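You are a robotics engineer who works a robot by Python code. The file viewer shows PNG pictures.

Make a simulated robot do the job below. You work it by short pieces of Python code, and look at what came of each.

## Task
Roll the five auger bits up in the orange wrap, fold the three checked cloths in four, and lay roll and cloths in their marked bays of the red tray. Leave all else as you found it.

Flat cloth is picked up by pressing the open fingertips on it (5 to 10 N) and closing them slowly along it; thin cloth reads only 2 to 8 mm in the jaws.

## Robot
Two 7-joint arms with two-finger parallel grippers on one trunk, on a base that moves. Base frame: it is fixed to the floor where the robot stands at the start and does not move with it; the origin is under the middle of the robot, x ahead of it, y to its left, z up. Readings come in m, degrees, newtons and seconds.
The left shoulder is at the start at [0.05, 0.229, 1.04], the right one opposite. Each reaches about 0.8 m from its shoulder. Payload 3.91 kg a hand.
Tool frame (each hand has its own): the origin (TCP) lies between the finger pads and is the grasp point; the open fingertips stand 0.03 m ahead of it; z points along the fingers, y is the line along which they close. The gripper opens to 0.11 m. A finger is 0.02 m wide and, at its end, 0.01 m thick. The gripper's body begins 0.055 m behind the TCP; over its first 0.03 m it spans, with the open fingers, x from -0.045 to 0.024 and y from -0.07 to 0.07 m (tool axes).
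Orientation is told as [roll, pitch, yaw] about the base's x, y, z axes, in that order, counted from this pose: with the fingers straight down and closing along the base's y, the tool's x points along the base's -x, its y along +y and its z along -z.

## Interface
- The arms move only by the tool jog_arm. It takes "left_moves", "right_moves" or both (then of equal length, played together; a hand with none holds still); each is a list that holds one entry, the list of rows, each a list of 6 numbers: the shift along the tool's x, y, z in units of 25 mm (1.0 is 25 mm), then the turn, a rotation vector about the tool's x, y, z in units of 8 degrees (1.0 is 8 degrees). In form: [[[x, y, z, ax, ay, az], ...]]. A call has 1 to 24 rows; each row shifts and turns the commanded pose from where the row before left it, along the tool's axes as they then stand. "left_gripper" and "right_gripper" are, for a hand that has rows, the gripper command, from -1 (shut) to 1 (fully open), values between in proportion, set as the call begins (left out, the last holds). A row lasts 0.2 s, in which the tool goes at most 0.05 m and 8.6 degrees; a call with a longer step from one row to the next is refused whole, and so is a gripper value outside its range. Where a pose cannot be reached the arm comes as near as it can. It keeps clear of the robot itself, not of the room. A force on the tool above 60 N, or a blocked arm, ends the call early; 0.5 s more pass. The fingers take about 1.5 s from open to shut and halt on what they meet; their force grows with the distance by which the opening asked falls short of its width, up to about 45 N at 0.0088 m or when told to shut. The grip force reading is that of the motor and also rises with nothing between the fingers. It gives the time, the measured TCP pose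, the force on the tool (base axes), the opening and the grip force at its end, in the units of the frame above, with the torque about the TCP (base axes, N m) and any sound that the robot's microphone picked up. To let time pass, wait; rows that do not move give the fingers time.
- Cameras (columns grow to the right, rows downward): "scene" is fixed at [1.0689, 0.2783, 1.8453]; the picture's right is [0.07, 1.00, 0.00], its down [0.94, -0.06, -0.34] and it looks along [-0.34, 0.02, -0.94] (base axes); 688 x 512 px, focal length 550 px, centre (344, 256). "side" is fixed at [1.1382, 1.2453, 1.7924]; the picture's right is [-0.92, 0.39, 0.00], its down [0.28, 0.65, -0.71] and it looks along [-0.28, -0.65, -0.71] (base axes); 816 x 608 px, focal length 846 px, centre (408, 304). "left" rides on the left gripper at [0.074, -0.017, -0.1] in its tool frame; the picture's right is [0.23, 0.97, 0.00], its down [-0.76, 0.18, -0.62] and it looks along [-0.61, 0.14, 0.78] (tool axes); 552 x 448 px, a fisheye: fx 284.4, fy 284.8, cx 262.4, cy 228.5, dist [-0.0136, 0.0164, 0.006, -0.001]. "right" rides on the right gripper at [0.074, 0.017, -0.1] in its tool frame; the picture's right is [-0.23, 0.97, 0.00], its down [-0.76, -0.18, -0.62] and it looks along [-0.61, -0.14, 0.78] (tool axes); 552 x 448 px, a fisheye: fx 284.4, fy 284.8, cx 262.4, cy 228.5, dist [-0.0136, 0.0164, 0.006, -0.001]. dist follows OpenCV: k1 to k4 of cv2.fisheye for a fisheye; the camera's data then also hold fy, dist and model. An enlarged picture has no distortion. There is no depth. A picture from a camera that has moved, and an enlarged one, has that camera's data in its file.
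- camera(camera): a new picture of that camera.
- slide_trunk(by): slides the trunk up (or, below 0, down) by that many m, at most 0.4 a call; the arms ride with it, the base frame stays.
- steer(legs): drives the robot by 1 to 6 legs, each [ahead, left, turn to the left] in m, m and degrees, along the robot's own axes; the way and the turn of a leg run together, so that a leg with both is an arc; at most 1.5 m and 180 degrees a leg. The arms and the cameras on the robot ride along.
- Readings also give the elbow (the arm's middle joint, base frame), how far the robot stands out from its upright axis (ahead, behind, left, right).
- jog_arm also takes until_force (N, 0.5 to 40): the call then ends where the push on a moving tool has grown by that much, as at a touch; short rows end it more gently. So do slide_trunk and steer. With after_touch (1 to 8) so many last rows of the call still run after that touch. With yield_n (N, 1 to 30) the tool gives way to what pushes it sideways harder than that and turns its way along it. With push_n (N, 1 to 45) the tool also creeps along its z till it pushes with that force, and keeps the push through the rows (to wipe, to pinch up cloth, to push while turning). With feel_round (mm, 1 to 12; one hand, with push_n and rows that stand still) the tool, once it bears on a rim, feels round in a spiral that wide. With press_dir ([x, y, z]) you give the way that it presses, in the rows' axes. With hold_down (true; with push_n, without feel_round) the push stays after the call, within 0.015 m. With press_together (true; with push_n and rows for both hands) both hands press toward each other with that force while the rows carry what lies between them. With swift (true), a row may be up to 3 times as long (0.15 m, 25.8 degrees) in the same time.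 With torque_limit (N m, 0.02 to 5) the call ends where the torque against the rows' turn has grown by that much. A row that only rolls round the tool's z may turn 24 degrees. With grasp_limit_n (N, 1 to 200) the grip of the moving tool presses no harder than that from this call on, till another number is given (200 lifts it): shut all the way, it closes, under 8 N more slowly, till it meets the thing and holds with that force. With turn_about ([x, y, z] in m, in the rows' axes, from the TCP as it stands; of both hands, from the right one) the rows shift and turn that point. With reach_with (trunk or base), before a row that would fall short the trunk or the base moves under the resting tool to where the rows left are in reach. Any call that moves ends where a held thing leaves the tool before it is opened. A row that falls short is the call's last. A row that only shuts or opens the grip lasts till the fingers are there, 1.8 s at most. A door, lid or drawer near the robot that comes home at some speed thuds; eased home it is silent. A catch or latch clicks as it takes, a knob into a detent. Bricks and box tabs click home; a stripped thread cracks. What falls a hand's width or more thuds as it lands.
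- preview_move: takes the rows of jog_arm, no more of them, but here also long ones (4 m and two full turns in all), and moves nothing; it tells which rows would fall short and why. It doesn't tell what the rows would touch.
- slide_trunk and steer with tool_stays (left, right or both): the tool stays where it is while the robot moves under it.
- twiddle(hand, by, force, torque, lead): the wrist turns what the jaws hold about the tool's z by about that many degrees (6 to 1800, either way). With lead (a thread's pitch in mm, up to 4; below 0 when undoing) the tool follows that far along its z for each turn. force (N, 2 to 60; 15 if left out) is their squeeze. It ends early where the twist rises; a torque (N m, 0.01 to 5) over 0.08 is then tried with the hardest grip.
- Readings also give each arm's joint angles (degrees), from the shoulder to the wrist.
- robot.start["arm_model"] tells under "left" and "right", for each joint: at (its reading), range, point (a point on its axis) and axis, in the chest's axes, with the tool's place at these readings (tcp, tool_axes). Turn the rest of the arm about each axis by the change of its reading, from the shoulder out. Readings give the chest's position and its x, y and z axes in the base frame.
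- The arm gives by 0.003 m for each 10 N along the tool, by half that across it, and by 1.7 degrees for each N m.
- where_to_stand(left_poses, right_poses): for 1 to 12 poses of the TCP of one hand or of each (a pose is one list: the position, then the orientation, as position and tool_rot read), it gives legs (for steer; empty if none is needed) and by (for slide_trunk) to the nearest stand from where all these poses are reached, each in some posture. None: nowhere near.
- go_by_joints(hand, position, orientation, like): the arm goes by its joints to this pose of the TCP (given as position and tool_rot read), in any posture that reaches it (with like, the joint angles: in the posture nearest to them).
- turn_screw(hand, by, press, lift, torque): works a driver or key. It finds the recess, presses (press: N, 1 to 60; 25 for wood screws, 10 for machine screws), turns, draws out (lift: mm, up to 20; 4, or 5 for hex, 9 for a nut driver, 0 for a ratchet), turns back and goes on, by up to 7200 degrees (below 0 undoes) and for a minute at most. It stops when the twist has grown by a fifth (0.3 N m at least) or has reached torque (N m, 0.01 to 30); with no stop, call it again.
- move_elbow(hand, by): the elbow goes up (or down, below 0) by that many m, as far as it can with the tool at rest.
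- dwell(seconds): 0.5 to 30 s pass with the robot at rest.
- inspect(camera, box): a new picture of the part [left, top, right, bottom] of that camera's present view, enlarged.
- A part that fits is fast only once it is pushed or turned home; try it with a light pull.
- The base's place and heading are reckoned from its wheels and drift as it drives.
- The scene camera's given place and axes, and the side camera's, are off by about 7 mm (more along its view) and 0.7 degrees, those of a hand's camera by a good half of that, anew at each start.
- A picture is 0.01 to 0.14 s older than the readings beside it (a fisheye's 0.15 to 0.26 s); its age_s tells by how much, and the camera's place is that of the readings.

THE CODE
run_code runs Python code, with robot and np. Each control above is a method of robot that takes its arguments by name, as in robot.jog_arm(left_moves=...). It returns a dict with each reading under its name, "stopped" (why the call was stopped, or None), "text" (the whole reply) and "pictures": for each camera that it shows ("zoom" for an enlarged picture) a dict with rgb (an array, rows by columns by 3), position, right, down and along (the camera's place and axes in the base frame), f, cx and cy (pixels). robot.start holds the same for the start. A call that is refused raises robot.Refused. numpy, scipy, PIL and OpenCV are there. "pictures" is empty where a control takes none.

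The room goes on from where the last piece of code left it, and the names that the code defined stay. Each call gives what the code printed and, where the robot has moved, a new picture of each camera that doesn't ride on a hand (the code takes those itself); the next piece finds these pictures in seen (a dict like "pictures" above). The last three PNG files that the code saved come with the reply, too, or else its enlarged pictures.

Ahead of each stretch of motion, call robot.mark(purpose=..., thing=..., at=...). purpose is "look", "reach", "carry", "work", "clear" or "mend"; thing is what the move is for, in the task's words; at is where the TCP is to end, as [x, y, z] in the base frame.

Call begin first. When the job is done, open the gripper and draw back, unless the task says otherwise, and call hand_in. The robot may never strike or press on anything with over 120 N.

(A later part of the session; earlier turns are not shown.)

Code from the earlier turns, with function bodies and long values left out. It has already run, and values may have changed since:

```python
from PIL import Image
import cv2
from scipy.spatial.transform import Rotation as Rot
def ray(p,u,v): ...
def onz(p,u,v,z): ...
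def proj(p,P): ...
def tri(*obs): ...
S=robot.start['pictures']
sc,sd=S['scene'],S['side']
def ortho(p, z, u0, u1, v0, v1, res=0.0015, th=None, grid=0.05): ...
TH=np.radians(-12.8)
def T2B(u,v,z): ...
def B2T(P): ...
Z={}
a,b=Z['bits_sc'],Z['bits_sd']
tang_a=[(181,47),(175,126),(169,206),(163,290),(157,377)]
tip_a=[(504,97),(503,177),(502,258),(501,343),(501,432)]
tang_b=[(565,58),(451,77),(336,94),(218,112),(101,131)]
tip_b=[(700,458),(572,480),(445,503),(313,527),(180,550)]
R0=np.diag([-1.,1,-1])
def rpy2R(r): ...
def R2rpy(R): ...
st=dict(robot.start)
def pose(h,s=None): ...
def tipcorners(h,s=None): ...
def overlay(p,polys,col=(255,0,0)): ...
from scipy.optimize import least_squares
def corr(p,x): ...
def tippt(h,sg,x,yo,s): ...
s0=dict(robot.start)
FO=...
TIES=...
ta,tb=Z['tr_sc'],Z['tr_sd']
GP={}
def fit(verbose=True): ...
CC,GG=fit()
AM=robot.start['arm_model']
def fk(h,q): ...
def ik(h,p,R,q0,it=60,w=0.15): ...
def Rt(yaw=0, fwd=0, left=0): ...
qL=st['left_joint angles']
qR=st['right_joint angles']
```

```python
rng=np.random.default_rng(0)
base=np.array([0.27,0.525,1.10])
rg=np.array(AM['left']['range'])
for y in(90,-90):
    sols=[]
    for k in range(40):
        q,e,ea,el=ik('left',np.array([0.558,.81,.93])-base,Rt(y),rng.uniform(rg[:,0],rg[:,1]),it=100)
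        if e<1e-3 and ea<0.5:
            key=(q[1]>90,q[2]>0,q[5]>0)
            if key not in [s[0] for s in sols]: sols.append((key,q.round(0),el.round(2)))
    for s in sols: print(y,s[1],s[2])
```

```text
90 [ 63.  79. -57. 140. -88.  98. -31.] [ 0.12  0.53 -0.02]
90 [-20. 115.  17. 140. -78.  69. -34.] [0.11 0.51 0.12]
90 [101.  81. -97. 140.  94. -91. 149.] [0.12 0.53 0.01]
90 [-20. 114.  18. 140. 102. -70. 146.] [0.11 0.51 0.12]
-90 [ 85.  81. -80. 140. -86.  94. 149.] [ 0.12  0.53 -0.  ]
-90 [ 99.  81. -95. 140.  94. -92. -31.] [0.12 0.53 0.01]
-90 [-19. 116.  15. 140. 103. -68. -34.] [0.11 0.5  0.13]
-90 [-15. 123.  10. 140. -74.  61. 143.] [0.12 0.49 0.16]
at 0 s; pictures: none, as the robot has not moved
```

```python
qLn=[95,45,-92,105,90,-92,-20]
def Ry(yaw,tilt):  # yaw about vertical, lean about the closing axis (fingers point ahead)
    return Rot.from_euler('z',yaw,degrees=True).as_matrix()@Rt(0,tilt,0)
tests=[('left',(0.558,.81,.85),Rt(-90)),('left',(0.764,.81,.85),Rt(-90)),('left',(0.62,.495,.83),Rt(-90)),('left',(0.54,.61,.825),Rt(-90)),('left',(0.66,.58,.83),Rt(-90,40)),('left',(0.76,.58,.83),Rt(-90,-40)),
('left',(0.87,1.07,.83),Ry(0,20)),('left',(0.84,.70,.83),Ry(-20,20)),('left',(0.58,.70,1.1),Ry(-20,20)),
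('right',(0.54,.44,.825),Rt(-90)),('right',(0.64,.52,.83),Rt(-90,40)),('right',(0.76,.52,.83),Rt(-90,-40)),('right',(0.59,.12,.84),Rt(-90)),('right',(0.75,.04,.84),Rt(0)),('right',(0.89,.89,.83),Ry(35,35)),('right',(0.89,.69,.83),Ry(25,25))]
for vb in(0.60,0.68):
  base=np.array([0.28,vb,1.08]);print('base',base)
  for h,p,R in tests:
    q,e,ea,el=ik(h,np.array(p)-base,R,qLn if h=='left' else qR,it=120);print(' ',h[0],p,q.round(0),round(e,3),round(ea,1))
```

```text
base [0.28 0.6  1.08]
  l (0.558, 0.81, 0.85) [ 86.  64. -96. 143.  81. -85. -11.] 0.0 0.0
  l (0.764, 0.81, 0.85) [ 89.  45. -96.  96.  89. -84. -38.] 0.0 0.0
  l (0.62, 0.495, 0.83) [ 88.  -3. -99.  94.  87. -82.   7.] 0.0 0.0
  l (0.54, 0.61, 0.825) [  89.   15. -103.  126.   81.  -80.   23.] 0.0 0.0
  l (0.66, 0.58, 0.83) [  91.    6. -112.  120.   44.  -90.   32.] 0.0 0.0
  l (0.76, 0.58, 0.83) [  80.  -19.  -92.   10.  107. -115.  -57.] 0.003 0.3
  l (0.87, 1.07, 0.83) [ 75.  58. -79.  64.  82. -65.   7.] 0.0 0.0
  l (0.84, 0.7, 0.83) [ 79.  30. -87.  88.  68. -71.  40.] 0.0 0.0
  l (0.58, 0.7, 1.1) [131.  42. -84. 130. 116. -88.  71.] 0.0 0.0
  r (0.54, 0.44, 0.825) [  84.   51. -101.  143. -105.   83.    3.] 0.0 0.0
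  r (0.64, 0.52, 0.83) [  97.   22. -121.  137. -143.   87.   35.] 0.0 0.0
  r (0.76, 0.52, 0.83) [  88.    5. -113.   44.  -51.  105.  -54.] 0.0 0.0
  r (0.59, 0.12, 0.84) [ 68.  99. -81. 114. -92.  78. -75.] 0.0 0.0
  r (0.75, 0.04, 0.84) [  82.   70.  -89.   65.  -90.   84. -172.] 0.0 13.2
  r (0.89, 0.89, 0.83) [  78.  -23.  -96.    2. -100.   47. -166.] 0.269 19.5
  r (0.89, 0.69, 0.83) [  85.   -6.  -99.   50. -103.   59. -144.] 0.0 0.0
base [0.28 0.68 1.08]
  l (0.558, 0.81, 0.85) [  91.   43. -101.  139.   83.  -83.    6.] 0.0 0.0
  l (0.764, 0.81, 0.85) [ 90.  33. -97.  94.  90. -83. -29.] 0.0 0.0
  l (0.62, 0.495, 0.83) [ 84. -18. -95.  75.  85. -85.   3.] 0.0 0.0
  l (0.54, 0.61, 0.825) [  89.   -0. -101.  113.   84.  -80.   24.] 0.0 0.0
  l (0.66, 0.58, 0.83) [  88.   -7. -108.  105.   47.  -92.   29.] 0.0 0.0
  l (0.76, 0.58, 0.83) [  80.  -23.  -91.    5.  109. -113.  -53.] 0.052 5.9
  l (0.87, 1.07, 0.83) [ 76.  55. -81.  76.  76. -66.  22.] 0.0 0.0
  l (0.84, 0.7, 0.83) [ 80.  17. -89.  80.  67. -73.  46.] 0.0 0.0
  l (0.58, 0.7, 1.1) [130.  25. -84. 122. 113. -86.  80.] 0.0 0.0
  r (0.54, 0.44, 0.825) [  76.   73.  -93.  144. -106.   84.  -17.] 0.008 1.3
  r (0.64, 0.52, 0.83) [  82.   49. -112.  144. -155.   87.   14.] 0.001 0.2
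  r (0.76, 0.52, 0.83) [  90.   16. -115.   52.  -53.  105.  -58.] 0.0 0.0
  r (0.59, 0.12, 0.84) [ 68. 100. -81. 100. -88.  77. -90.] 0.0 0.0
  r (0.75, 0.04, 0.84) [  81.   63.  -86.   38.  -89.   85. -172.] 0.0 32.8
  r (0.89, 0.89, 0.83) [  80.  -23.  -95.   21. -104.   48. -161.] 0.064 5.0
  r (0.89, 0.69, 0.83) [  87.    9. -101.   66. -103.   58. -143.] 0.0 0.0
at 0 s; pictures: none, as the robot has not moved
```

```python
def upd(r):
    global st
    st={k:v for k,v in r.items() if k not in('pictures','text')}
    return r
def show(r=None):
    for h in('left','right'):
        p,R=pose(h);print(h[0],'T',B2T(p),'rpy',st[h+'_tool_rot'],'F',st[h+'_contact_force'],'w',st[h+'_grip_width'],'g',st[h+'_grasp_force'],'q',np.round(st[h+'_joint angles']).astype(int).tolist())
    print('t',st['time_s'],'stopped',st['stopped'],'base',st['robot x, y, heading'],'chest',st['chest position'])
def leg_to(u,v,head=None):
    head=np.degrees(TH) if head is None else head
    x,y,hd=st['robot x, y, heading'];G=T2B(u,v,0)[:2]-[x,y]
    c,s=np.cos(np.radians(hd)),np.sin(np.radians(hd));d=np.array([c*G[0]+s*G[1],-s*G[0]+c*G[1]])
    t=np.radians(head-hd)
    V=np.eye(2) if abs(t)<1e-6 else np.array([[np.sin(t)/t,-(1-np.cos(t))/t],[(1-np.cos(t))/t,np.sin(t)/t]])
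    al=np.linalg.solve(V,d);return [float(al[0]),float(al[1]),float(head-hd)]
lg=leg_to(0.26,0.58);print(lg)
robot.mark(purpose='reach',thing='auger bits',at=T2B(0.71,0.895,1.04).tolist())
r=upd(robot.steer(legs=[lg]));print(r['text']);show()
```

```text
[0.32167965129021864, 0.5511716929318656, -12.600000000000001]
time_s: 5.2
left_position: [0.8835, 0.7276, 1.0392]
left_tool_rot: [0.0, -0.5, -11.7]
left_contact_force: [0.2, 0.3, -0.2]
left_ft_torque: [-0.03, 0.03, 0.0]
left_grip_width: 0.11
left_grasp_force: 0.1
left_joint angles: [-33.9, 131.2, 45.4, 93.0, 123.0, -91.0, 30.6]
left_elbow: [0.649, 0.9168, 1.2109]
right_position: [0.7759, 0.3865, 0.9826]
right_tool_rot: [-0.1, 0.1, -11.9]
right_contact_force: [0.1, 0.2, -0.5]
right_ft_torque: [-0.03, 0.0, -0.01]
right_grip_width: 0.11
right_grasp_force: 0.1
right_joint angles: [103.9, 21.6, -82.6, 97.8, -75.2, 100.6, -101.4]
right_elbow: [0.6419, 0.124, 1.1131]
trunk travel left (down, up): [-0.26, 0.243]
robot x, y, heading: [0.381, 0.5093, -12.0]
stands out: [0.49, 0.3, 0.53, 0.38]
chest position: [0.3792, 0.5108, 1.0399]
chest axes: [[0.979, -0.2038, 0.0], [0.2038, 0.979, -0.0003], [0.0, 0.0003, 1.0]]
l T [0.7003 0.9053 1.0392] rpy [0.0, -0.5, -11.7] F [0.2, 0.3, -0.2] w 0.11 g 0.1 q [-34, 131, 45, 93, 123, -91, 31]
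r T [0.671  0.5488 0.9826] rpy [-0.1, 0.1, -11.9] F [0.1, 0.2, -0.5] w 0.11 g 0.1 q [104, 22, -83, 98, -75, 101, -101]
t 5.2 stopped None base [0.381, 0.5093, -12.0] chest [0.3792, 0.5108, 1.0399]
at 5 s; pictures: scene, side
```

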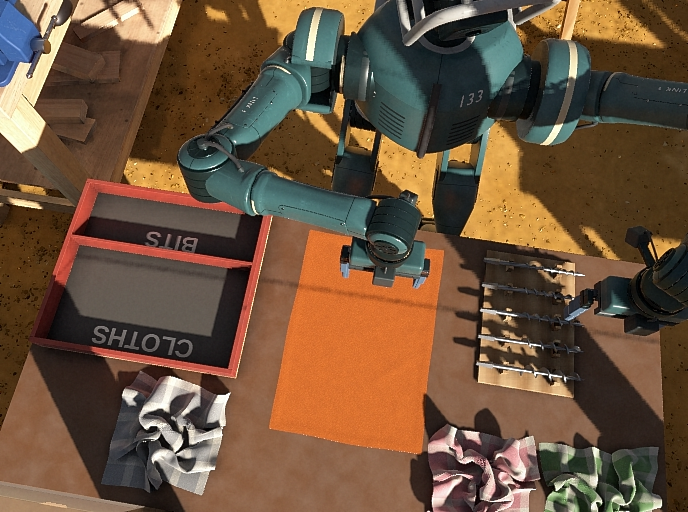

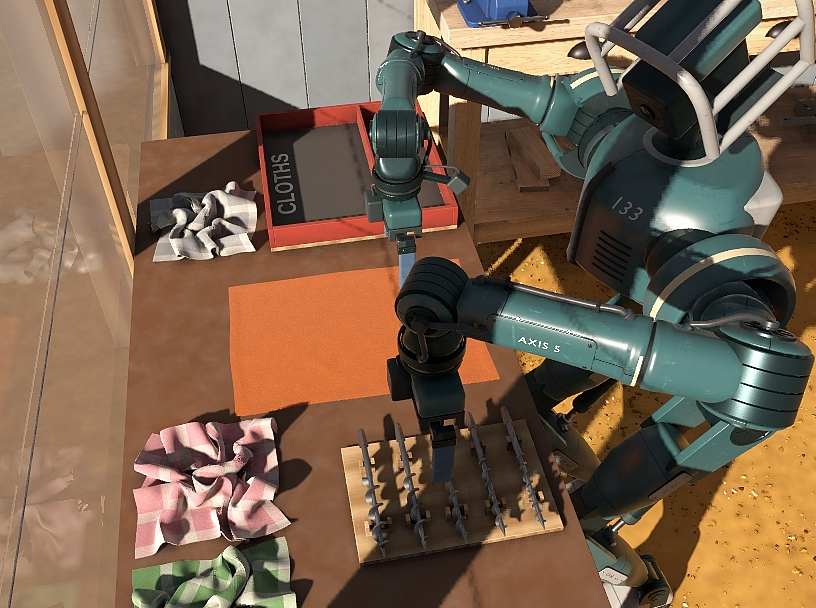

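```python
s1=dict(st)
def cam(c): return robot.camera(camera=c)['pictures'][c]
def zoom(c,box): return robot.inspect(camera=c,box=[int(round(x)) for x in box])['pictures']['zoom']
def cz(c,p): return corr(p,CC[c])
def zoom_at(c,P,half):
    p0=cz(c,S[c]);uv=proj(p0,P);H,W=S[c]['rgb'].shape[:2];hh=half*H/W
    x=np.clip(uv[0],half,W-half);y=np.clip(uv[1],hh,H-hh)
    return zoom(c,[x-half,y-hh,x+half,y+hh])
H1={c:cam(c) for c in('left','right')}
def tipview(c,h,half=60):
    p,R=pose(h);z=zoom_at(c,p+R[:,2]*0.03,half);return z,overlay(cz(c,z),tipcorners(h))
Z1={};ims=[]
for c in('scene','side'):
    row=[]
    for h in('left','right'):
        Z1[c,h],im=tipview(c,h,60 if c=='scene' else 70);row.append(im)
    Image.fromarray(np.hstack(row)).save(c+'_t.png')
Image.fromarray(np.hstack([H1['left']['rgb'],H1['right']['rgb']])).save('h.png')
```

```text
at 5 s; pictures: scene_t.png, side_t.png, h.png
```

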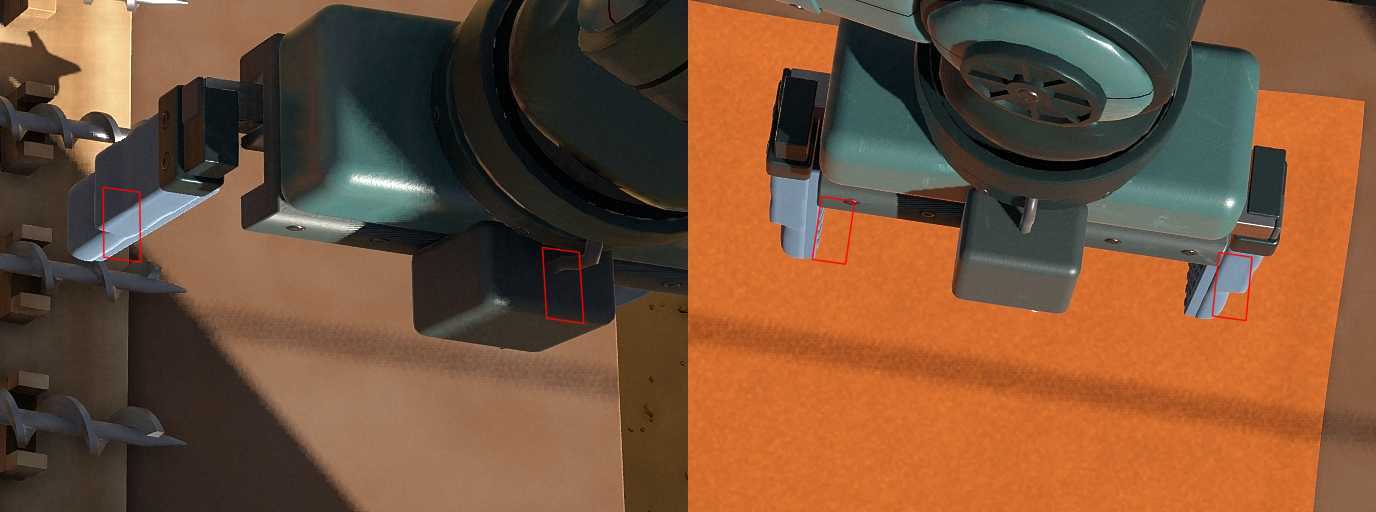

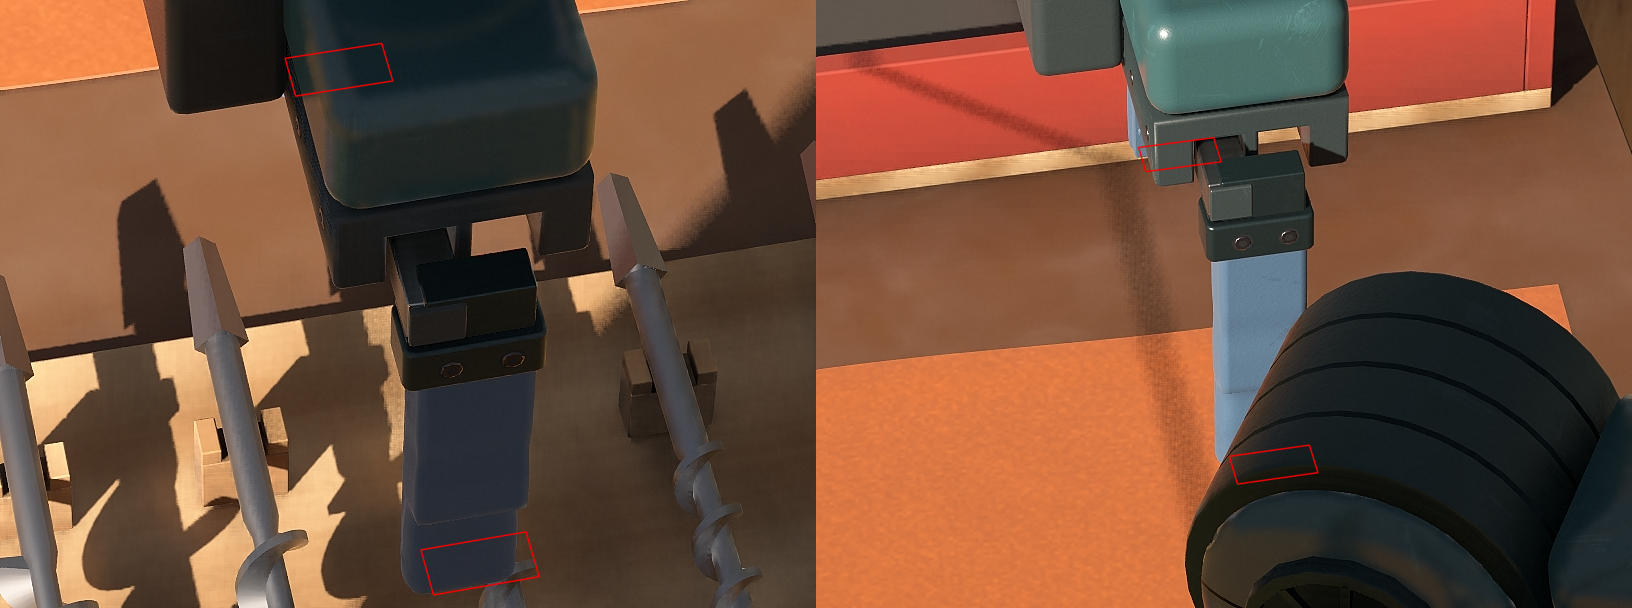

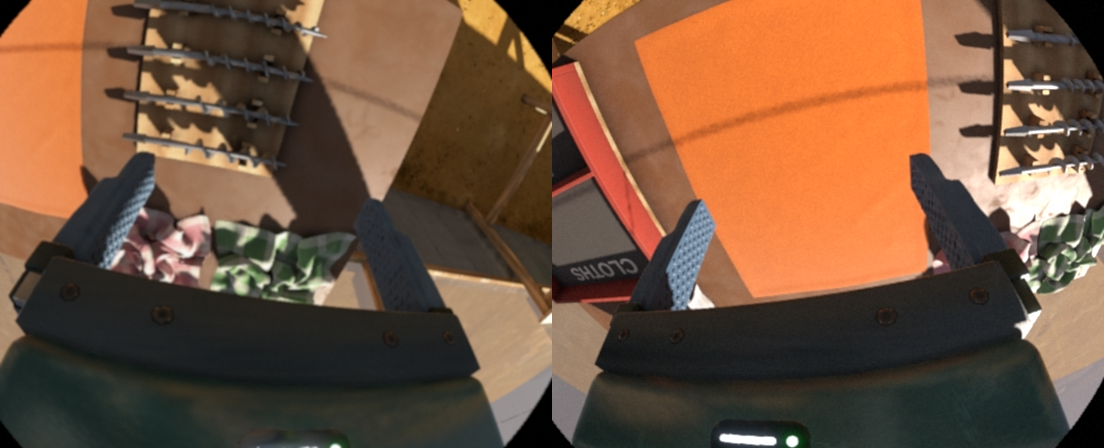

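```python
FO+=[('scene',Z1['scene','left'],(70,258),tippt('left',-1,-.01,0.01,s1),'L1'),('scene',Z1['scene','left'],(68,186),tippt('left',-1,.01,0.01,s1),'L1'),
('scene',Z1['scene','right'],(126,259),tippt('right',-1,-.01,0,s1),'R1'),('scene',Z1['scene','right'],(497,316),tippt('right',1,-.01,0,s1),'R1'),
('side',Z1['side','left'],(411,594),tippt('left',1,-.01,0.01,s1),'L1'),('side',Z1['side','left'],(517,578),tippt('left',1,.01,0.01,s1),'L1')]
RZ=lambda: Rot.from_euler('z',TH).as_matrix()
def tpose(h,s=None):
    p,R=pose(h,s);return B2T(p),RZ().T@R
def rows_from(p,R,poses):
    rows=[]
    for p2,R2 in poses:
        d=R.T@(np.array(p2)-p)/0.025;w=Rot.from_matrix(R.T@R2).as_rotvec(degrees=True)/8
        rows.append([float(x) for x in np.r_[d,w]]);p,R=np.array(p2),R2
    return rows
def dense(p0,R0_,wps,blend=0.03,m=60):
    # polyline through waypoints with rounded corners -> arrays of position and rotation
    P=[np.array(p0,float)]+[np.array(w[0],float) for w in wps];Rs=[R0_]
    for w in wps: Rs.append(w[1] if len(w)>1 and w[1] is not None else Rs[-1])
    from scipy.spatial.transform import Slerp
    sl=Slerp(np.arange(len(P)),Rot.from_matrix(np.array(Rs)))
    L=[max(np.linalg.norm(P[i+1]-P[i]),1e-6) for i in range(len(P)-1)]
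    lin=lambda t:P[min(int(t),len(P)-2)]+(t-min(int(t),len(P)-2))*(P[min(int(t),len(P)-2)+1]-P[min(int(t),len(P)-2)])
    ts=np.linspace(0,len(P)-1,m*(len(P)-1)+1);out=np.array([lin(t) for t in ts])
    for i in range(1,len(P)-1):
        bl=blend[i-1] if isinstance(blend,(list,tuple)) else blend
        a_=min(0.5,bl/L[i-1]);b_=min(0.5,bl/L[i])
        if a_<=0: continue
        for k,t in enumerate(ts):
            if i-a_<t<i+b_:
                s=0.5*(t-i+a_)/a_ if t<i else 0.5+0.5*(t-i)/b_
                out[k]=(1-s)**2*lin(i-a_)+2*s*(1-s)*P[i]+s*s*lin(i+b_)
    return out,sl(ts),ts,sl
def sample(h,wps,step=0.04,ang=7.5,blend=0.03,n=None,ease=(1,1),start=None):
    p0,R0_=tpose(h) if start is None else start
    out,Rs,ts,sl=dense(p0,R0_,wps,blend)
    dl=np.linalg.norm(np.diff(out,axis=0),axis=1)/step;da=(Rs[:-1].inv()*Rs[1:]).magnitude()*180/np.pi/ang
    c=np.r_[0,np.cumsum(np.maximum(dl,da)+1e-9)]
    def prof(n):
        w=np.ones(n)
        if ease[0] and n>2: w[0]=0.5
        if ease[1] and n>2:
            w[-1]=0.35
            if n>3: w[-2]=0.7
        return np.cumsum(w)/w.sum(),w.sum()
    if n is None:
        n=1
        while prof(n)[1]<c[-1]: n+=1
    f=prof(n)[0]*c[-1];t=np.interp(f,c,ts)
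    return [(np.array([np.interp(x,ts,out[:,j]) for j in range(3)]),sl(min(x,ts[-1])).as_matrix()) for x in t]
def g2c(w): return float(np.clip(2*w/0.11-1,-1,1))
def play(PL=None,PR=None,gl=None,gr=None,hold=0,prev=False,**kw):
    a={}
    for h,P,g in(('left',PL,gl),('right',PR,gr)):
        if P is None: continue
        a[h+'_moves']=[rows_from(*tpose(h),P)+[[0.]*6]*hold]
        if g is not None and not prev: a[h+'_gripper']=g2c(g)
    if prev: return robot.preview_move(**a)
    return upd(robot.jog_arm(**a,**kw))
def plan(L=None,R=None,**o):
    n=o.pop('n',None) or max(len(sample(h,w,**o)) for h,w in(('left',L),('right',R)) if w is not None)
    return [None if w is None else sample(h,w,n=n,**o) for h,w in(('left',L),('right',R))]
def go(L=None,R=None,gl=None,gr=None,hold=0,check=True,jog={},**o):
    PL,PR=plan(L,R,**o)
    if check:
        t=play(PL,PR,prev=True)['text']
        if 'short' in t and 'none' not in t.lower() and 'no row' not in t.lower(): print('PREVIEW',t);raise RuntimeError('preview')
    return play(PL,PR,gl,gr,hold,**jog)
def mark(pu,th,at): robot.mark(purpose=pu,thing=th,at=[round(float(x),4) for x in T2B(*at)])
PL,PR=plan(R=[((0.60,0.30,0.99),Rt(-90))]);print(len(PR));print(play(PL,PR,prev=True))
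```

```text
14
{'stopped': None, 'text': 'every row is in reach', 'every row is in reach': '', 'pictures': {}}
at 5 s; pictures: scene, side
```

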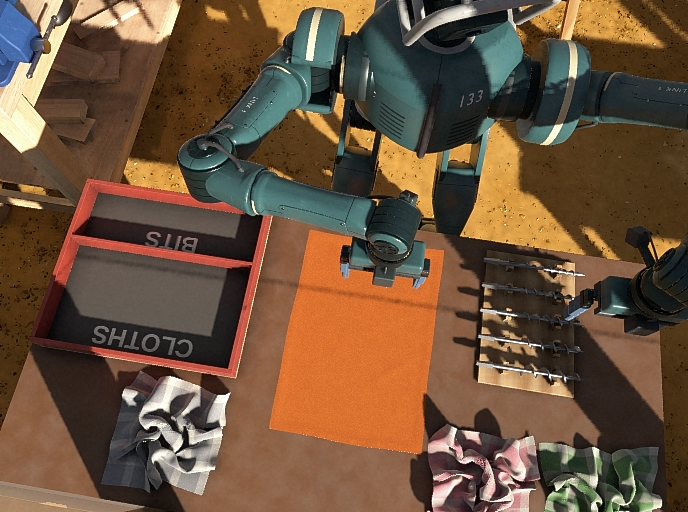

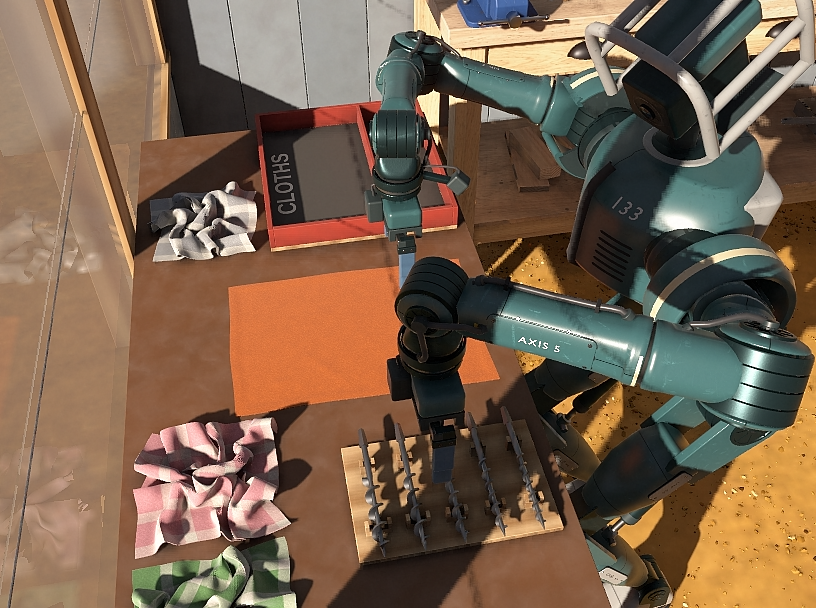

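```python
def go(L=None,R=None,gl=None,gr=None,hold=0,check=True,jog={},**o):
    PL,PR=plan(L,R,**o)
    if check:
        t=play(PL,PR,prev=True)['text']
        if 'every row is in reach' not in t: print('PREVIEW',t);raise RuntimeError('preview')
    return play(PL,PR,gl,gr,hold,**jog)
mark('clear','orange wrap',(0.60,0.30,0.99))
go(R=[((0.60,0.30,0.99),Rt(-90))],gr=0.04);show()
tgt=np.array([0.762,0.822,0.95]);Rg=Rt(-90)
q,e,ea,el=ik('left',tgt-np.array([0.258,0.582,1.04]),Rg,qLn,it=120);print(q,e,ea,el)
mark('reach','auger bit',tgt)
r=upd(robot.go_by_joints(hand='left',position=T2B(*tgt).tolist(),orientation=R2rpy(RZ()@Rg).tolist(),like=q.tolist()));print(r['text'][:300]);show()
```

```text
l T [0.7004 0.9047 1.0393] rpy [0.0, -0.5, -11.7] F [0.0, -0.3, -0.1] w 0.11 g 0.0 q [-34, 131, 45, 93, 123, -91, 31]
r T [0.6    0.2997 0.9905] rpy [-0.2, 0.0, -102.7] F [-0.3, -0.2, -0.5] w 0.0405 g 0.0 q [110, 70, -84, 123, -70, 107, -33]
t 8.6 stopped None base [0.3808, 0.5092, -12.0] chest [0.3791, 0.5104, 1.0398]
[ 111.0941   44.0083 -102.6783   88.4341  104.9439  -92.6544  -46.909 ] 3.188872858294072e-16 9.401025935469882e-15 [0.2722 0.4305 0.081 ]
time_s: 13.8
left_position: [0.9253, 0.6327, 0.9503]
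left_tool_rot: [-0.2, 0.0, -102.6]
left_contact_force: [0.1, 0.0, 0.2]
left_ft_torque: [-0.01, 0.02, 0.0]
left_grip_width: 0.11
left_grasp_force: 0.1
left_joint angles: [107.6, 42.4, -98.0, 86.6, 102.9, -95.0, -47.1]
left_elbow: [0.741, 0.8681, 1.
l T [0.7621 0.822  0.9503] rpy [-0.2, 0.0, -102.6] F [0.1, 0.0, 0.2] w 0.11 g 0.1 q [108, 42, -98, 87, 103, -95, -47]
r T [0.5998 0.2999 0.9903] rpy [0.0, -0.1, -102.7] F [-0.2, -0.2, -0.5] w 0.0405 g 0.1 q [113, 70, -86, 123, -69, 106, -33]
t 13.8 stopped None base [0.3808, 0.5092, -12.0] chest [0.379, 0.5105, 1.0398]
at 14 s; pictures: scene, side
```

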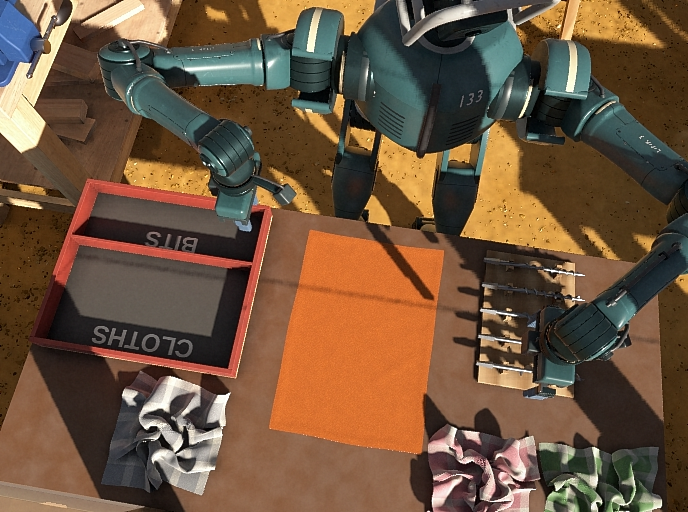

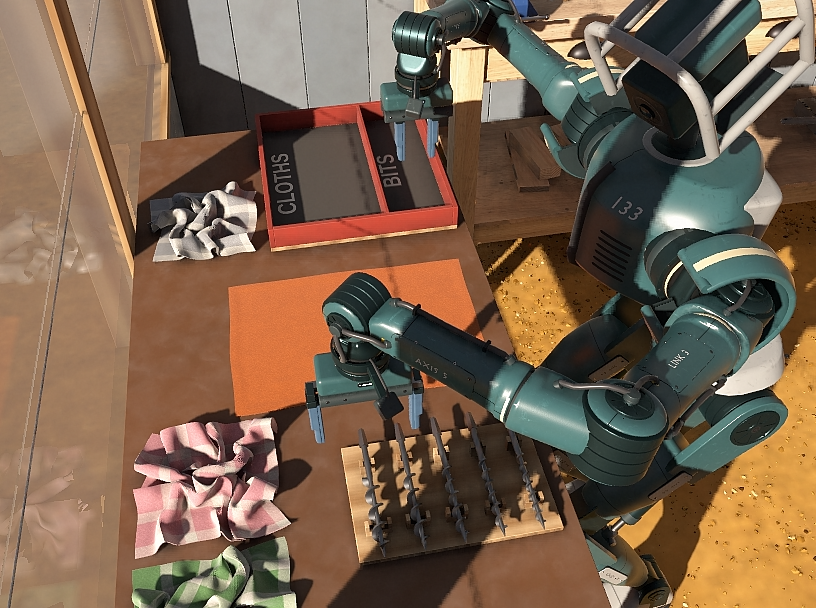

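```python
s2=dict(st)
H2={c:cam(c) for c in('left','right')}
Z2={}
def crop(im,uv,w,h):
    x=int(np.clip(uv[0]-w/2,0,im.shape[1]-w));y=int(np.clip(uv[1]-h/2,0,im.shape[0]-h));return im[y:y+h,x:x+w],(x,y)
row=[]
for c,h in(('side','left'),('side','right'),('scene','left'),('scene','right')):
    Z2[c,h],im=tipview(c,h,60 if c=='scene' else 75)
    uv=proj(cz(c,Z2[c,h]),np.mean(np.vstack(tipcorners(h)),0))
    cr,o=crop(im,uv,680,250 if c=='side' else 450);print(c,h,o);row.append(cr)
Image.fromarray(np.vstack([np.hstack(row[:2]),np.hstack(row[2:])])).save('a.png')
Image.fromarray(np.hstack([cv2.resize(overlay(H2['left'],tipcorners('left')),None,fx=2,fy=2,interpolation=cv2.INTER_CUBIC)[:640]])).save('h.png')
```

```text
side left (69, 177)
side right (67, 179)
scene left (1, 29)
scene right (2, 30)
at 14 s; pictures: a.png, h.png
```

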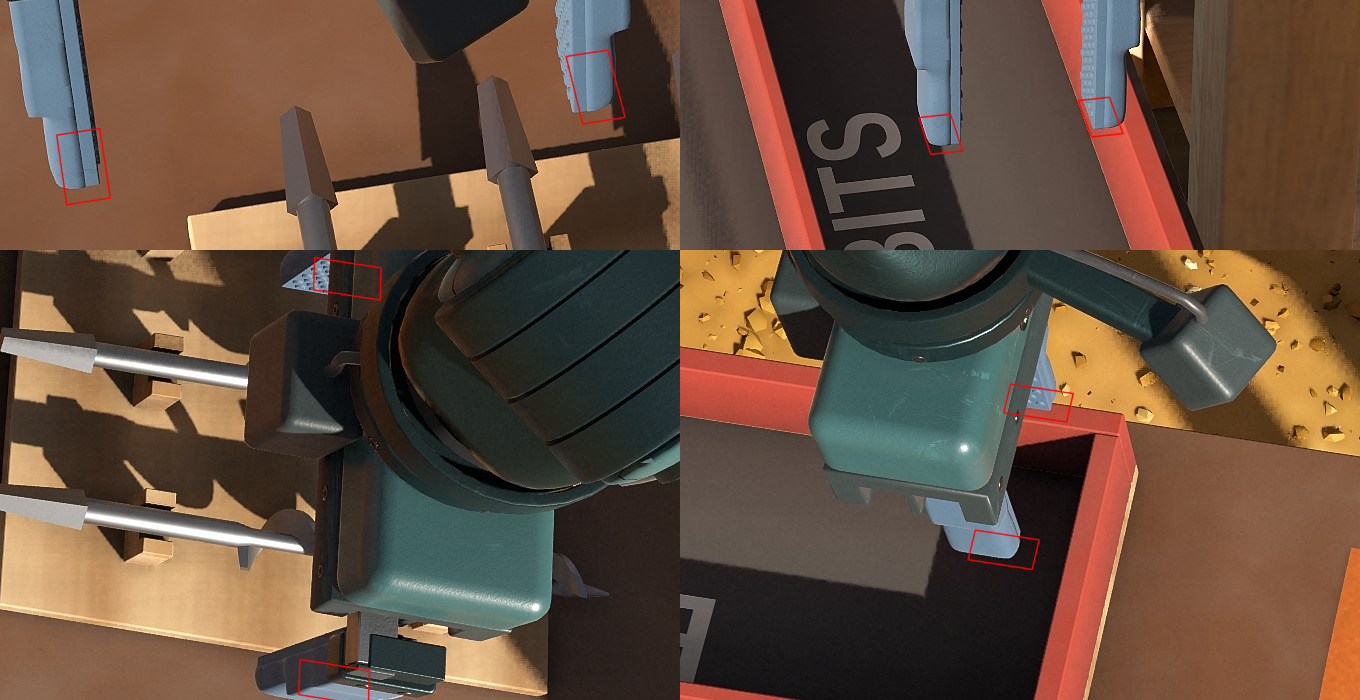

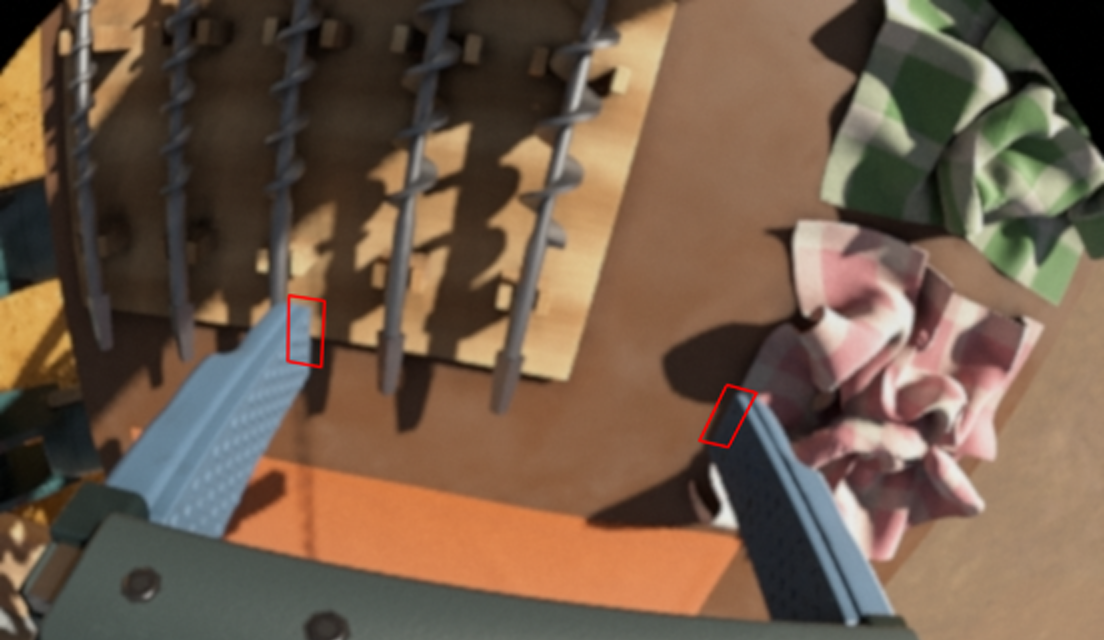

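```python
o1,o2,o3,o4=(69,177),(67-680,179),(1,29-250),(2-680,30-250)
ad=lambda o,x,y:(x+o[0],y+o[1])
FO+=[('side',Z2['side','left'],ad(o1,99,184),tippt('left',1,.01,0,s2),'L2'),('side',Z2['side','left'],ad(o1,575,113),tippt('left',-1,.01,0,s2),'L2'),
('side',Z2['side','right'],ad(o2,958,143),tippt('right',1,.01,0,s2),'R2'),('side',Z2['side','right'],ad(o2,1094,130),tippt('right',-1,.01,0,s2),'R2'),
('scene',Z2['scene','left'],ad(o3,281,287),tippt('left',-1,-.01,0,s2),'L2'),('scene',Z2['scene','left'],ad(o3,257,660),tippt('left',1,-.01,0,s2),'L2'),
('scene',Z2['scene','right'],ad(o4,1051,410),tippt('right',-1,.01,0,s2),'R2'),('scene',Z2['scene','right'],ad(o4,1016,559),tippt('right',1,.01,0.009,s2),'R2')]
PTS={}
names=['w_nr','w_nl','w_fr','w_fl']+[n+str(i) for i in range(5) for n in('tang','tip')]+['r_nr','r_nl','r_fl','r_fr','t_nr','t_nl','t_fr','t_fl','f_b','f_c','f_cf']
for n,t in zip(names,TIES): PTS[n]={'lv':t[4],'obs':[('scene',t[0],t[1],None,None),('side',t[2],t[3],None,None)]}
del PTS['t_fl'],PTS['f_cf']
for n,uv in dict(tang4=(499,411),tang3=(388,392),tang1=(185,359),tang0=(106,349),r_fr=(568,379)).items(): PTS[n]['obs'].append(('left',H2['left'],(uv[0]/2-.25,uv[1]/2-.25),s2,'L2'))
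for n,uv in dict(tip4=(287,164),tip3=(298,123),tip2=(312,79),tip1=(326,35),tang4=(123,136),tang3=(121,92),tang2=(127,50)).items(): PTS[n]['obs'].append(('left',H1['left'],uv,s1,'L1'))
for n,uv in dict(w_nr=(83,42),w_fr=(202,297)).items(): PTS[n]['obs'].append(('right',H1['right'],uv,s1,'R1'))
HO=[('left',H2['left'],(u/2-.25,v/2-.25),tippt('left',sg,x,0,s2),s2) for u,v,sg,x in[(310,309,-1,.01),(307,375,-1,-.01),(737,396,1,.01),(709,452,1,-.01)]]
Image.fromarray(np.vstack([cv2.resize(overlay(H1['right'],tipcorners('right',s1)),None,fx=2,fy=2,interpolation=cv2.INTER_CUBIC)[:640],cv2.resize(overlay(H2['right'],tipcorners('right')),None,fx=2,fy=2,interpolation=cv2.INTER_CUBIC)[:560]])).save('h.png')
```

```text
at 14 s; pictures: h.png
```

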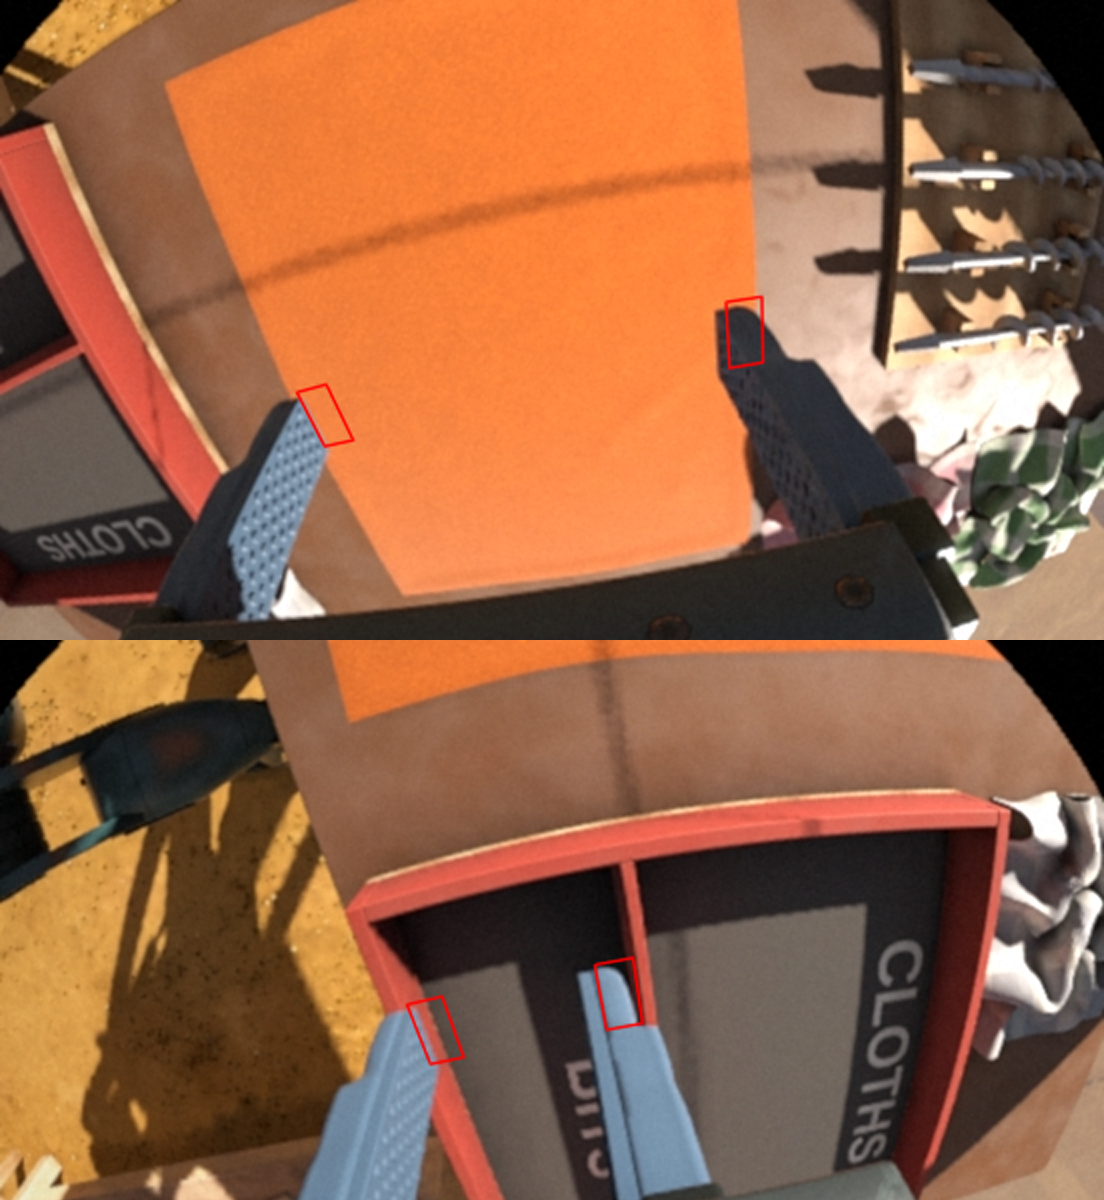

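```python
h2=lambda u,v:(u/2-.25,v/2-.25)
HO+=[('right',H1['right'],h2(u,v),tippt('right',sg,x,0,s1),s1) for u,v,sg,x in[(298,401,-1,.01),(327,457,-1,-.01),(716,312,1,.01),(719,375,1,-.01)]]
HO+=[('right',H2['right'],h2(u,v-640),tippt('right',sg,x,0,s2),s2) for u,v,sg,x in[(414,1011,-1,.01),(438,1074,-1,-.01),(579,973,1,.01)]]
PTS['w_nr']['obs'][-1]=('right',H1['right'],h2(165,83),s1,'R1');PTS['w_fr']['obs'][-1]=('right',H1['right'],h2(403,595),s1,'R1')
PTS['w_nr']['obs'].append(('right',H2['right'],h2(351,723-640),s2,'R2'))
PTS['t_nl']['obs'].append(('right',H2['right'],h2(347,908-640),s2,'R2'))
for n,uv in dict(tang4=(896,346),tang3=(907,266),tang2=(914,172),tang1=(913,69)).items(): PTS[n]['obs'].append(('right',H1['right'],h2(*uv),s1,'R1'))
ST={'0':s0,'1':s1,'2':s2}
def hcorr(p,s,h,x,off=0):
    R=pose(h,s)[1];return corr(p,np.r_[R@x[:3]+off,R@x[3:6]])
def fit2():
    groups=sorted({o[4] for o in FO});gi={n:i for i,n in enumerate(groups)}
    def unpack(x):
        D=x[24:27];RD=Rot.from_euler('z',D[2]);c0=np.array([0.8,0.5,0])
        mp=lambda P:RD.apply(P-c0)+c0+[D[0],D[1],0]
        c={}
        for k,xx in(('scene',x[:6]),('side',x[6:12])):
            c[k]=np.r_[mp(S[k]['position']+xx[:3])-S[k]['position'],(RD*Rot.from_rotvec(xx[3:])).as_rotvec()]
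        c['left']=x[12:18];c['right']=x[18:24]
        return c,mp,{n:x[29+3*i:32+3*i] for n,i in gi.items()}
    def geo(P,h,s,x):
        p,R=pose(h,s);l=R.T@(P-p);return P+R@np.array([0,np.sign(l[1])*x[28],x[27]])
    def pts(x):
        c,mp,g=unpack(x);out={}
        for n,d in PTS.items():
            ob=[((corr(p,c[k]) if k in('scene','side') else hcorr(p,s,k,c[k],g[gn])),*uv) for k,p,uv,s,gn in d['obs']]
            X,_=tri(*ob);es=[]
            for o_ in ob:
                o,dd=ray(*o_);e=X-o;es.append(e-dd*(e@dd))
            out[n]=(X,np.array(es))
        return out
    def res(x):
        c,mp,g=unpack(x)
        r=list(x[:3]/.006)+list(x[3:6]/.01)+list(x[6:9]/.006)+list(x[9:12]/.01)+list(x[12:15]/.003)+list(x[15:18]/.006)+list(x[18:21]/.003)+list(x[21:24]/.006)+list(x[24:27]/[.01,.01,.015])+[x[27]/.003,x[28]/.001]+list(x[29:]/.002)
        for k,p,uv,P,gn in FO:
            P=geo(P,'left' if gn[0]=='L' else 'right',ST[gn[1:]],x)+g[gn]
            if gn[1:]=='0': P=mp(P)
            o,d=ray(corr(p,c[k]),*uv);e=P-o;r+=list((e-d*(e@d))/.001)
        for k,p,uv,P,s in HO:
            o,d=ray(hcorr(p,s,k,c[k]),*uv);e=geo(P,k,s,x)-o;r+=list((e-d*(e@d))/.0006)
        o=pts(x);zs={}
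        for n,(X,es) in o.items():
            r+=list(es.ravel()/.0007)
            if PTS[n]['lv']: zs.setdefault(PTS[n]['lv'],[]).append(X[2])
        for z in zs.values(): r+=list((np.array(z)-np.mean(z))/.001)
        return np.array(r)
    s=least_squares(res,np.zeros(29+3*len(groups)),x_scale=0.005,loss='soft_l1',f_scale=2)
    x=s.x;c,mp,g=unpack(x);print('cost',s.cost,len(s.fun))
    for i,k in enumerate(('scene','side','left','right')): print(k,x[6*i:6*i+3],np.degrees(x[6*i+3:6*i+6]))
    print('drift',x[24:26],np.degrees(x[26]),'tip dz,dy',x[27:29]);print(g)
    return c,g,pts(x)
CC,GG,PP=fit2()
for n,(X,es) in PP.items(): print(n,B2T(X),np.linalg.norm(es,axis=1).round(4))
```

```text
cost 69.18554373144848 372
scene [-0.0026  0.0018  0.0092] [1.0441 0.3502 0.1347]
side [ 0.0002  0.0005 -0.0015] [-0.3031  0.0299 -0.3655]
left [-0.0016  0.001   0.0028] [-0.0514  0.1902  0.5334]
right [-0.0001  0.0047  0.0029] [-0.1831 -0.4976 -0.1314]
drift [0.    0.006] 0.4535310881932715 tip dz,dy [-0.0048  0.0007]
{'L0': array([-0.0017,  0.0006, -0.0016]), 'L1': array([-0.0009,  0.0018, -0.0034]), 'L2': array([-0.0015, -0.0005, -0.002 ]), 'R0': array([ 0.0021, -0.0006,  0.0033]), 'R1': array([ 0.0016, -0.0022,  0.002 ]), 'R2': array([0.0008, 0.0005, 0.0009])}
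w_nr [0.5416 0.3913 0.8011] [0.0008 0.0001 0.     0.0008]
w_nl [0.54   0.6712 0.8016] [0.0008 0.0008]
w_fr [0.9398 0.3936 0.804 ] [0.0009 0.0007 0.0008]
w_fl [0.9367 0.6728 0.8067] [0.0015 0.0015]
tang0 [0.5576 0.7482 0.8317] [0.0004 0.0004 0.0007]
tip0 [0.556  0.9488 0.8311] [0.0002 0.0002]
tang1 [0.6092 0.7493 0.8318] [0.0005 0.0004 0.0004 0.0004]
tip1 [0.6077 0.9489 0.8308] [0.     0.0001 0.0001]
tang2 [0.661  0.7498 0.8322] [0.0007 0.0006 0.0007 0.0004]
tip2 [0.6581 0.9492 0.8298] [0.0003 0.     0.0002]
tang3 [0.7121 0.7491 0.8318] [0.0007 0.0008 0.0012 0.0031 0.0008]
tip3 [0.71   0.9495 0.8292] [0.0003 0.0002 0.0004]
tang4 [0.7639 0.7504 0.8306] [0.0002 0.0004 0.0005 0.0009 0.0011]
tip4 [0.7619 0.9506 0.8299] [0.0006 0.0003 0.0006]
r_nr [0.5258 0.7585 0.8086] [0.0004 0.0004]
r_nl [0.5249 0.9378 0.8101] [0.0002 0.0002]
r_fl [0.7921 0.9406 0.8077] [0.0011 0.0011]
r_fr [0.7948 0.7606 0.8077] [0.0002 0.0004 0.0005]
t_nr [ 0.5294 -0.0665  0.8547] [0.0003 0.0003]
t_nl [0.5262 0.3109 0.8541] [0.0006 0.0005 0.0011]
t_fr [ 0.8658 -0.064   0.8532] [0.0003 0.0003]
f_b [ 0.5376 -0.0603  0.812 ] [0. 0.]
f_c [ 0.6584 -0.0602  0.811 ] [0.0008 0.0008]
at 14 s; pictures: none, as the robot has not moved
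```

```python
def hc(h):
    p=cam(h);return hcorr(p,st,h,CC[h])
def save2(p,name,rows=(0,330),polys=None):
    im=p['rgb'] if polys is None else overlay(p,polys)
    Image.fromarray(cv2.resize(im[rows[0]:rows[1]],None,fx=1.6,fy=1.6,interpolation=cv2.INTER_CUBIC)).save(name)
Rb=Rt(-89.5)
BU=[0.5570,0.6087,0.6600,0.7113,0.7632]
tgt=(BU[4]+0.001,0.8205,0.851)
mark('reach','auger bit',tgt)
go(L=[(tgt,Rb)],gl=0.036,n=8,jog={});show()
p=hc('left');save2(p,'h.png',polys=[np.array([PP['tang4'][0],PP['tip4'][0]])])
```

```text
l T [0.7643 0.8203 0.85  ] rpy [0.0, 0.1, -102.7] F [0.0, 0.0, 0.1] w 0.0364 g 0.1 q [99, 43, -102, 89, 96, -84, -46]
r T [0.5998 0.2999 0.9903] rpy [0.0, -0.1, -102.7] F [-0.2, -0.1, -0.6] w 0.0405 g 0.1 q [113, 70, -86, 123, -69, 107, -33]
t 15.8 stopped None base [0.3808, 0.5092, -12.0] chest [0.3791, 0.5104, 1.0395]
at 16 s; pictures: scene, side, h.png
```

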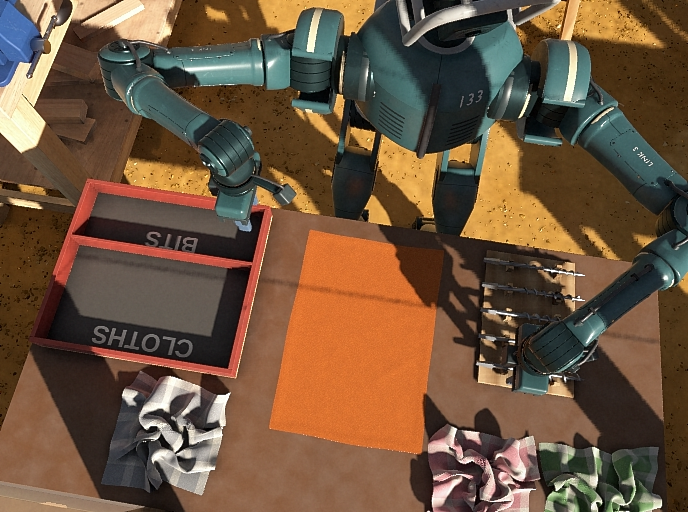

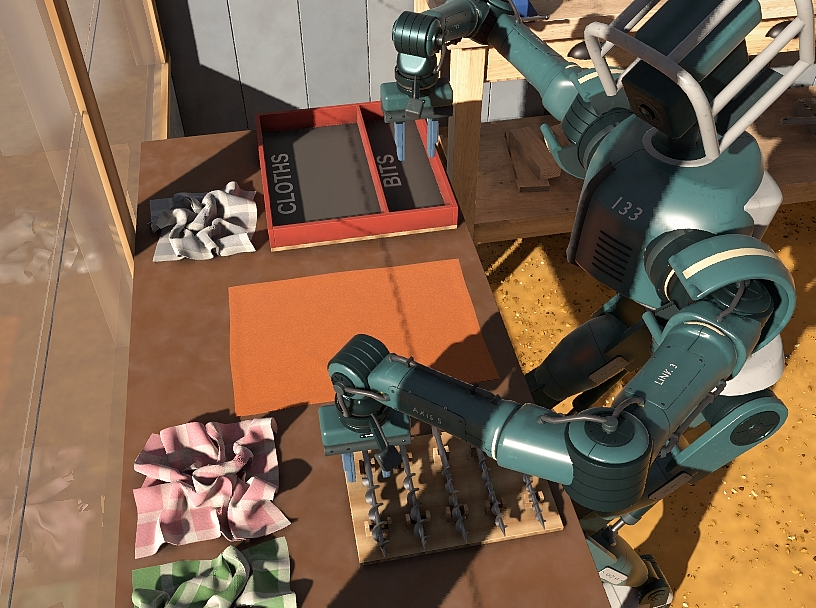

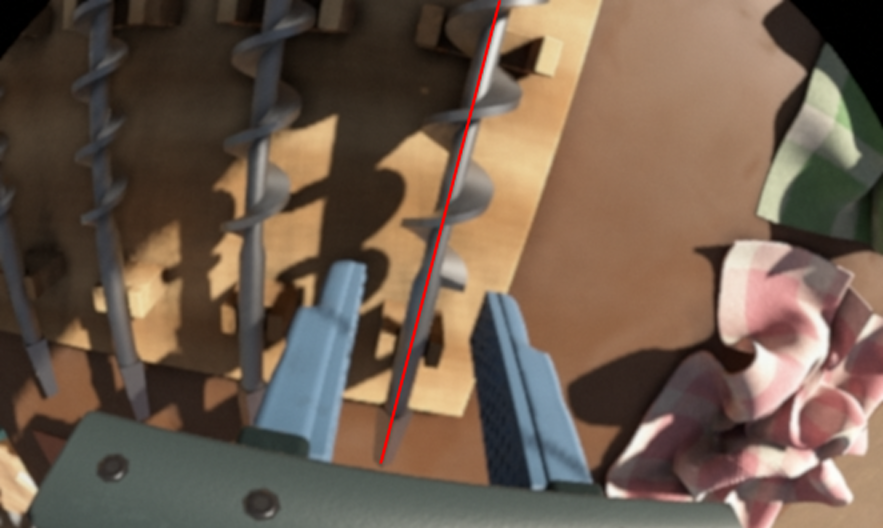

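```python
def grip(gl=None,gr=None,n=1,**kw):
    a={}
    if gl is not None: a.update(left_moves=[[[0.]*6]*n],left_gripper=g2c(gl))
    if gr is not None: a.update(right_moves=[[[0.]*6]*n],right_gripper=g2c(gr))
    return upd(robot.jog_arm(**a,**kw))
grip(gl=0);show()
assert 0.004<st['left_grip_width']<0.03
p0,_=tpose('left')
tgt=np.array([0.690,0.503,0.838])
mark('carry','auger bit',tgt-[0,0,0.004])
go(L=[(p0+[0,0,0.06],Rb),(tgt+[0,0,0.07],Rb),(tgt,Rb)],blend=0.045,step=0.04);show()
p=hc('left');save2(p,'h.png')
go(L=[(tgt-[0,0,0.012],Rb)],n=6,ease=(0,0),jog=dict(until_force=2.5));show()
```

```text
l T [0.7642 0.8203 0.8507] rpy [0.1, 0.1, -102.7] F [0.4, -0.5, 0.2] w 0.0209 g 45.1 q [99, 43, -102, 89, 96, -84, -46]
r T [0.5998 0.2999 0.9903] rpy [-0.1, -0.1, -102.7] F [-0.1, -0.1, -0.7] w 0.0405 g 0.2 q [113, 70, -86, 123, -69, 107, -33]
t 16.6 stopped None base [0.3808, 0.5092, -12.0] chest [0.3791, 0.5104, 1.0395]
l T [0.7642 0.8194 0.8525] rpy [0.1, 1.9, -101.9] F [5.2, -0.8, -3.1] w 0.0209 g 45.4 q [98, 42, -102, 90, 95, -86, -44]
r T [0.5999 0.3001 0.9901] rpy [-0.1, -0.1, -102.7] F [-0.2, 0.2, -1.1] w 0.0405 g 0.0 q [113, 70, -86, 123, -69, 107, -33]
t 18.0 stopped stopped in row 3 (left hand): the force on the tool passed its limit at 68 N (the readings are from after the stop); the commanded pose is now the measured one base [0.3808, 0.5092, -12.0] chest [0.3795, 0.5104, 1.0394]
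Traceback (most recent call last):
  File "code20", line 14, in <module>
    go(L=[(tgt-[0,0,0.012],Rb)],n=6,ease=(0,0),jog=dict(until_force=2.5));show()
    ~~^^^^^^^^^^^^^^^^^^^^^^^^^^^^^^^^^^^^^^^^^^^^^^^^^^^^^^^^^^^^^^^^^^^
  File "code15", line 7, in go
    return play(PL,PR,gl,gr,hold,**jog)
  File "code14", line 57, in play
    return upd(robot.jog_arm(**a,**kw))
               ~~~~~~~~~~~~~^^^^^^^^^^
Refused: row 1 steps farther than a row can; nothing moved
at 18 s; hardest force stop 68 N; pictures: scene, side, h.png
```

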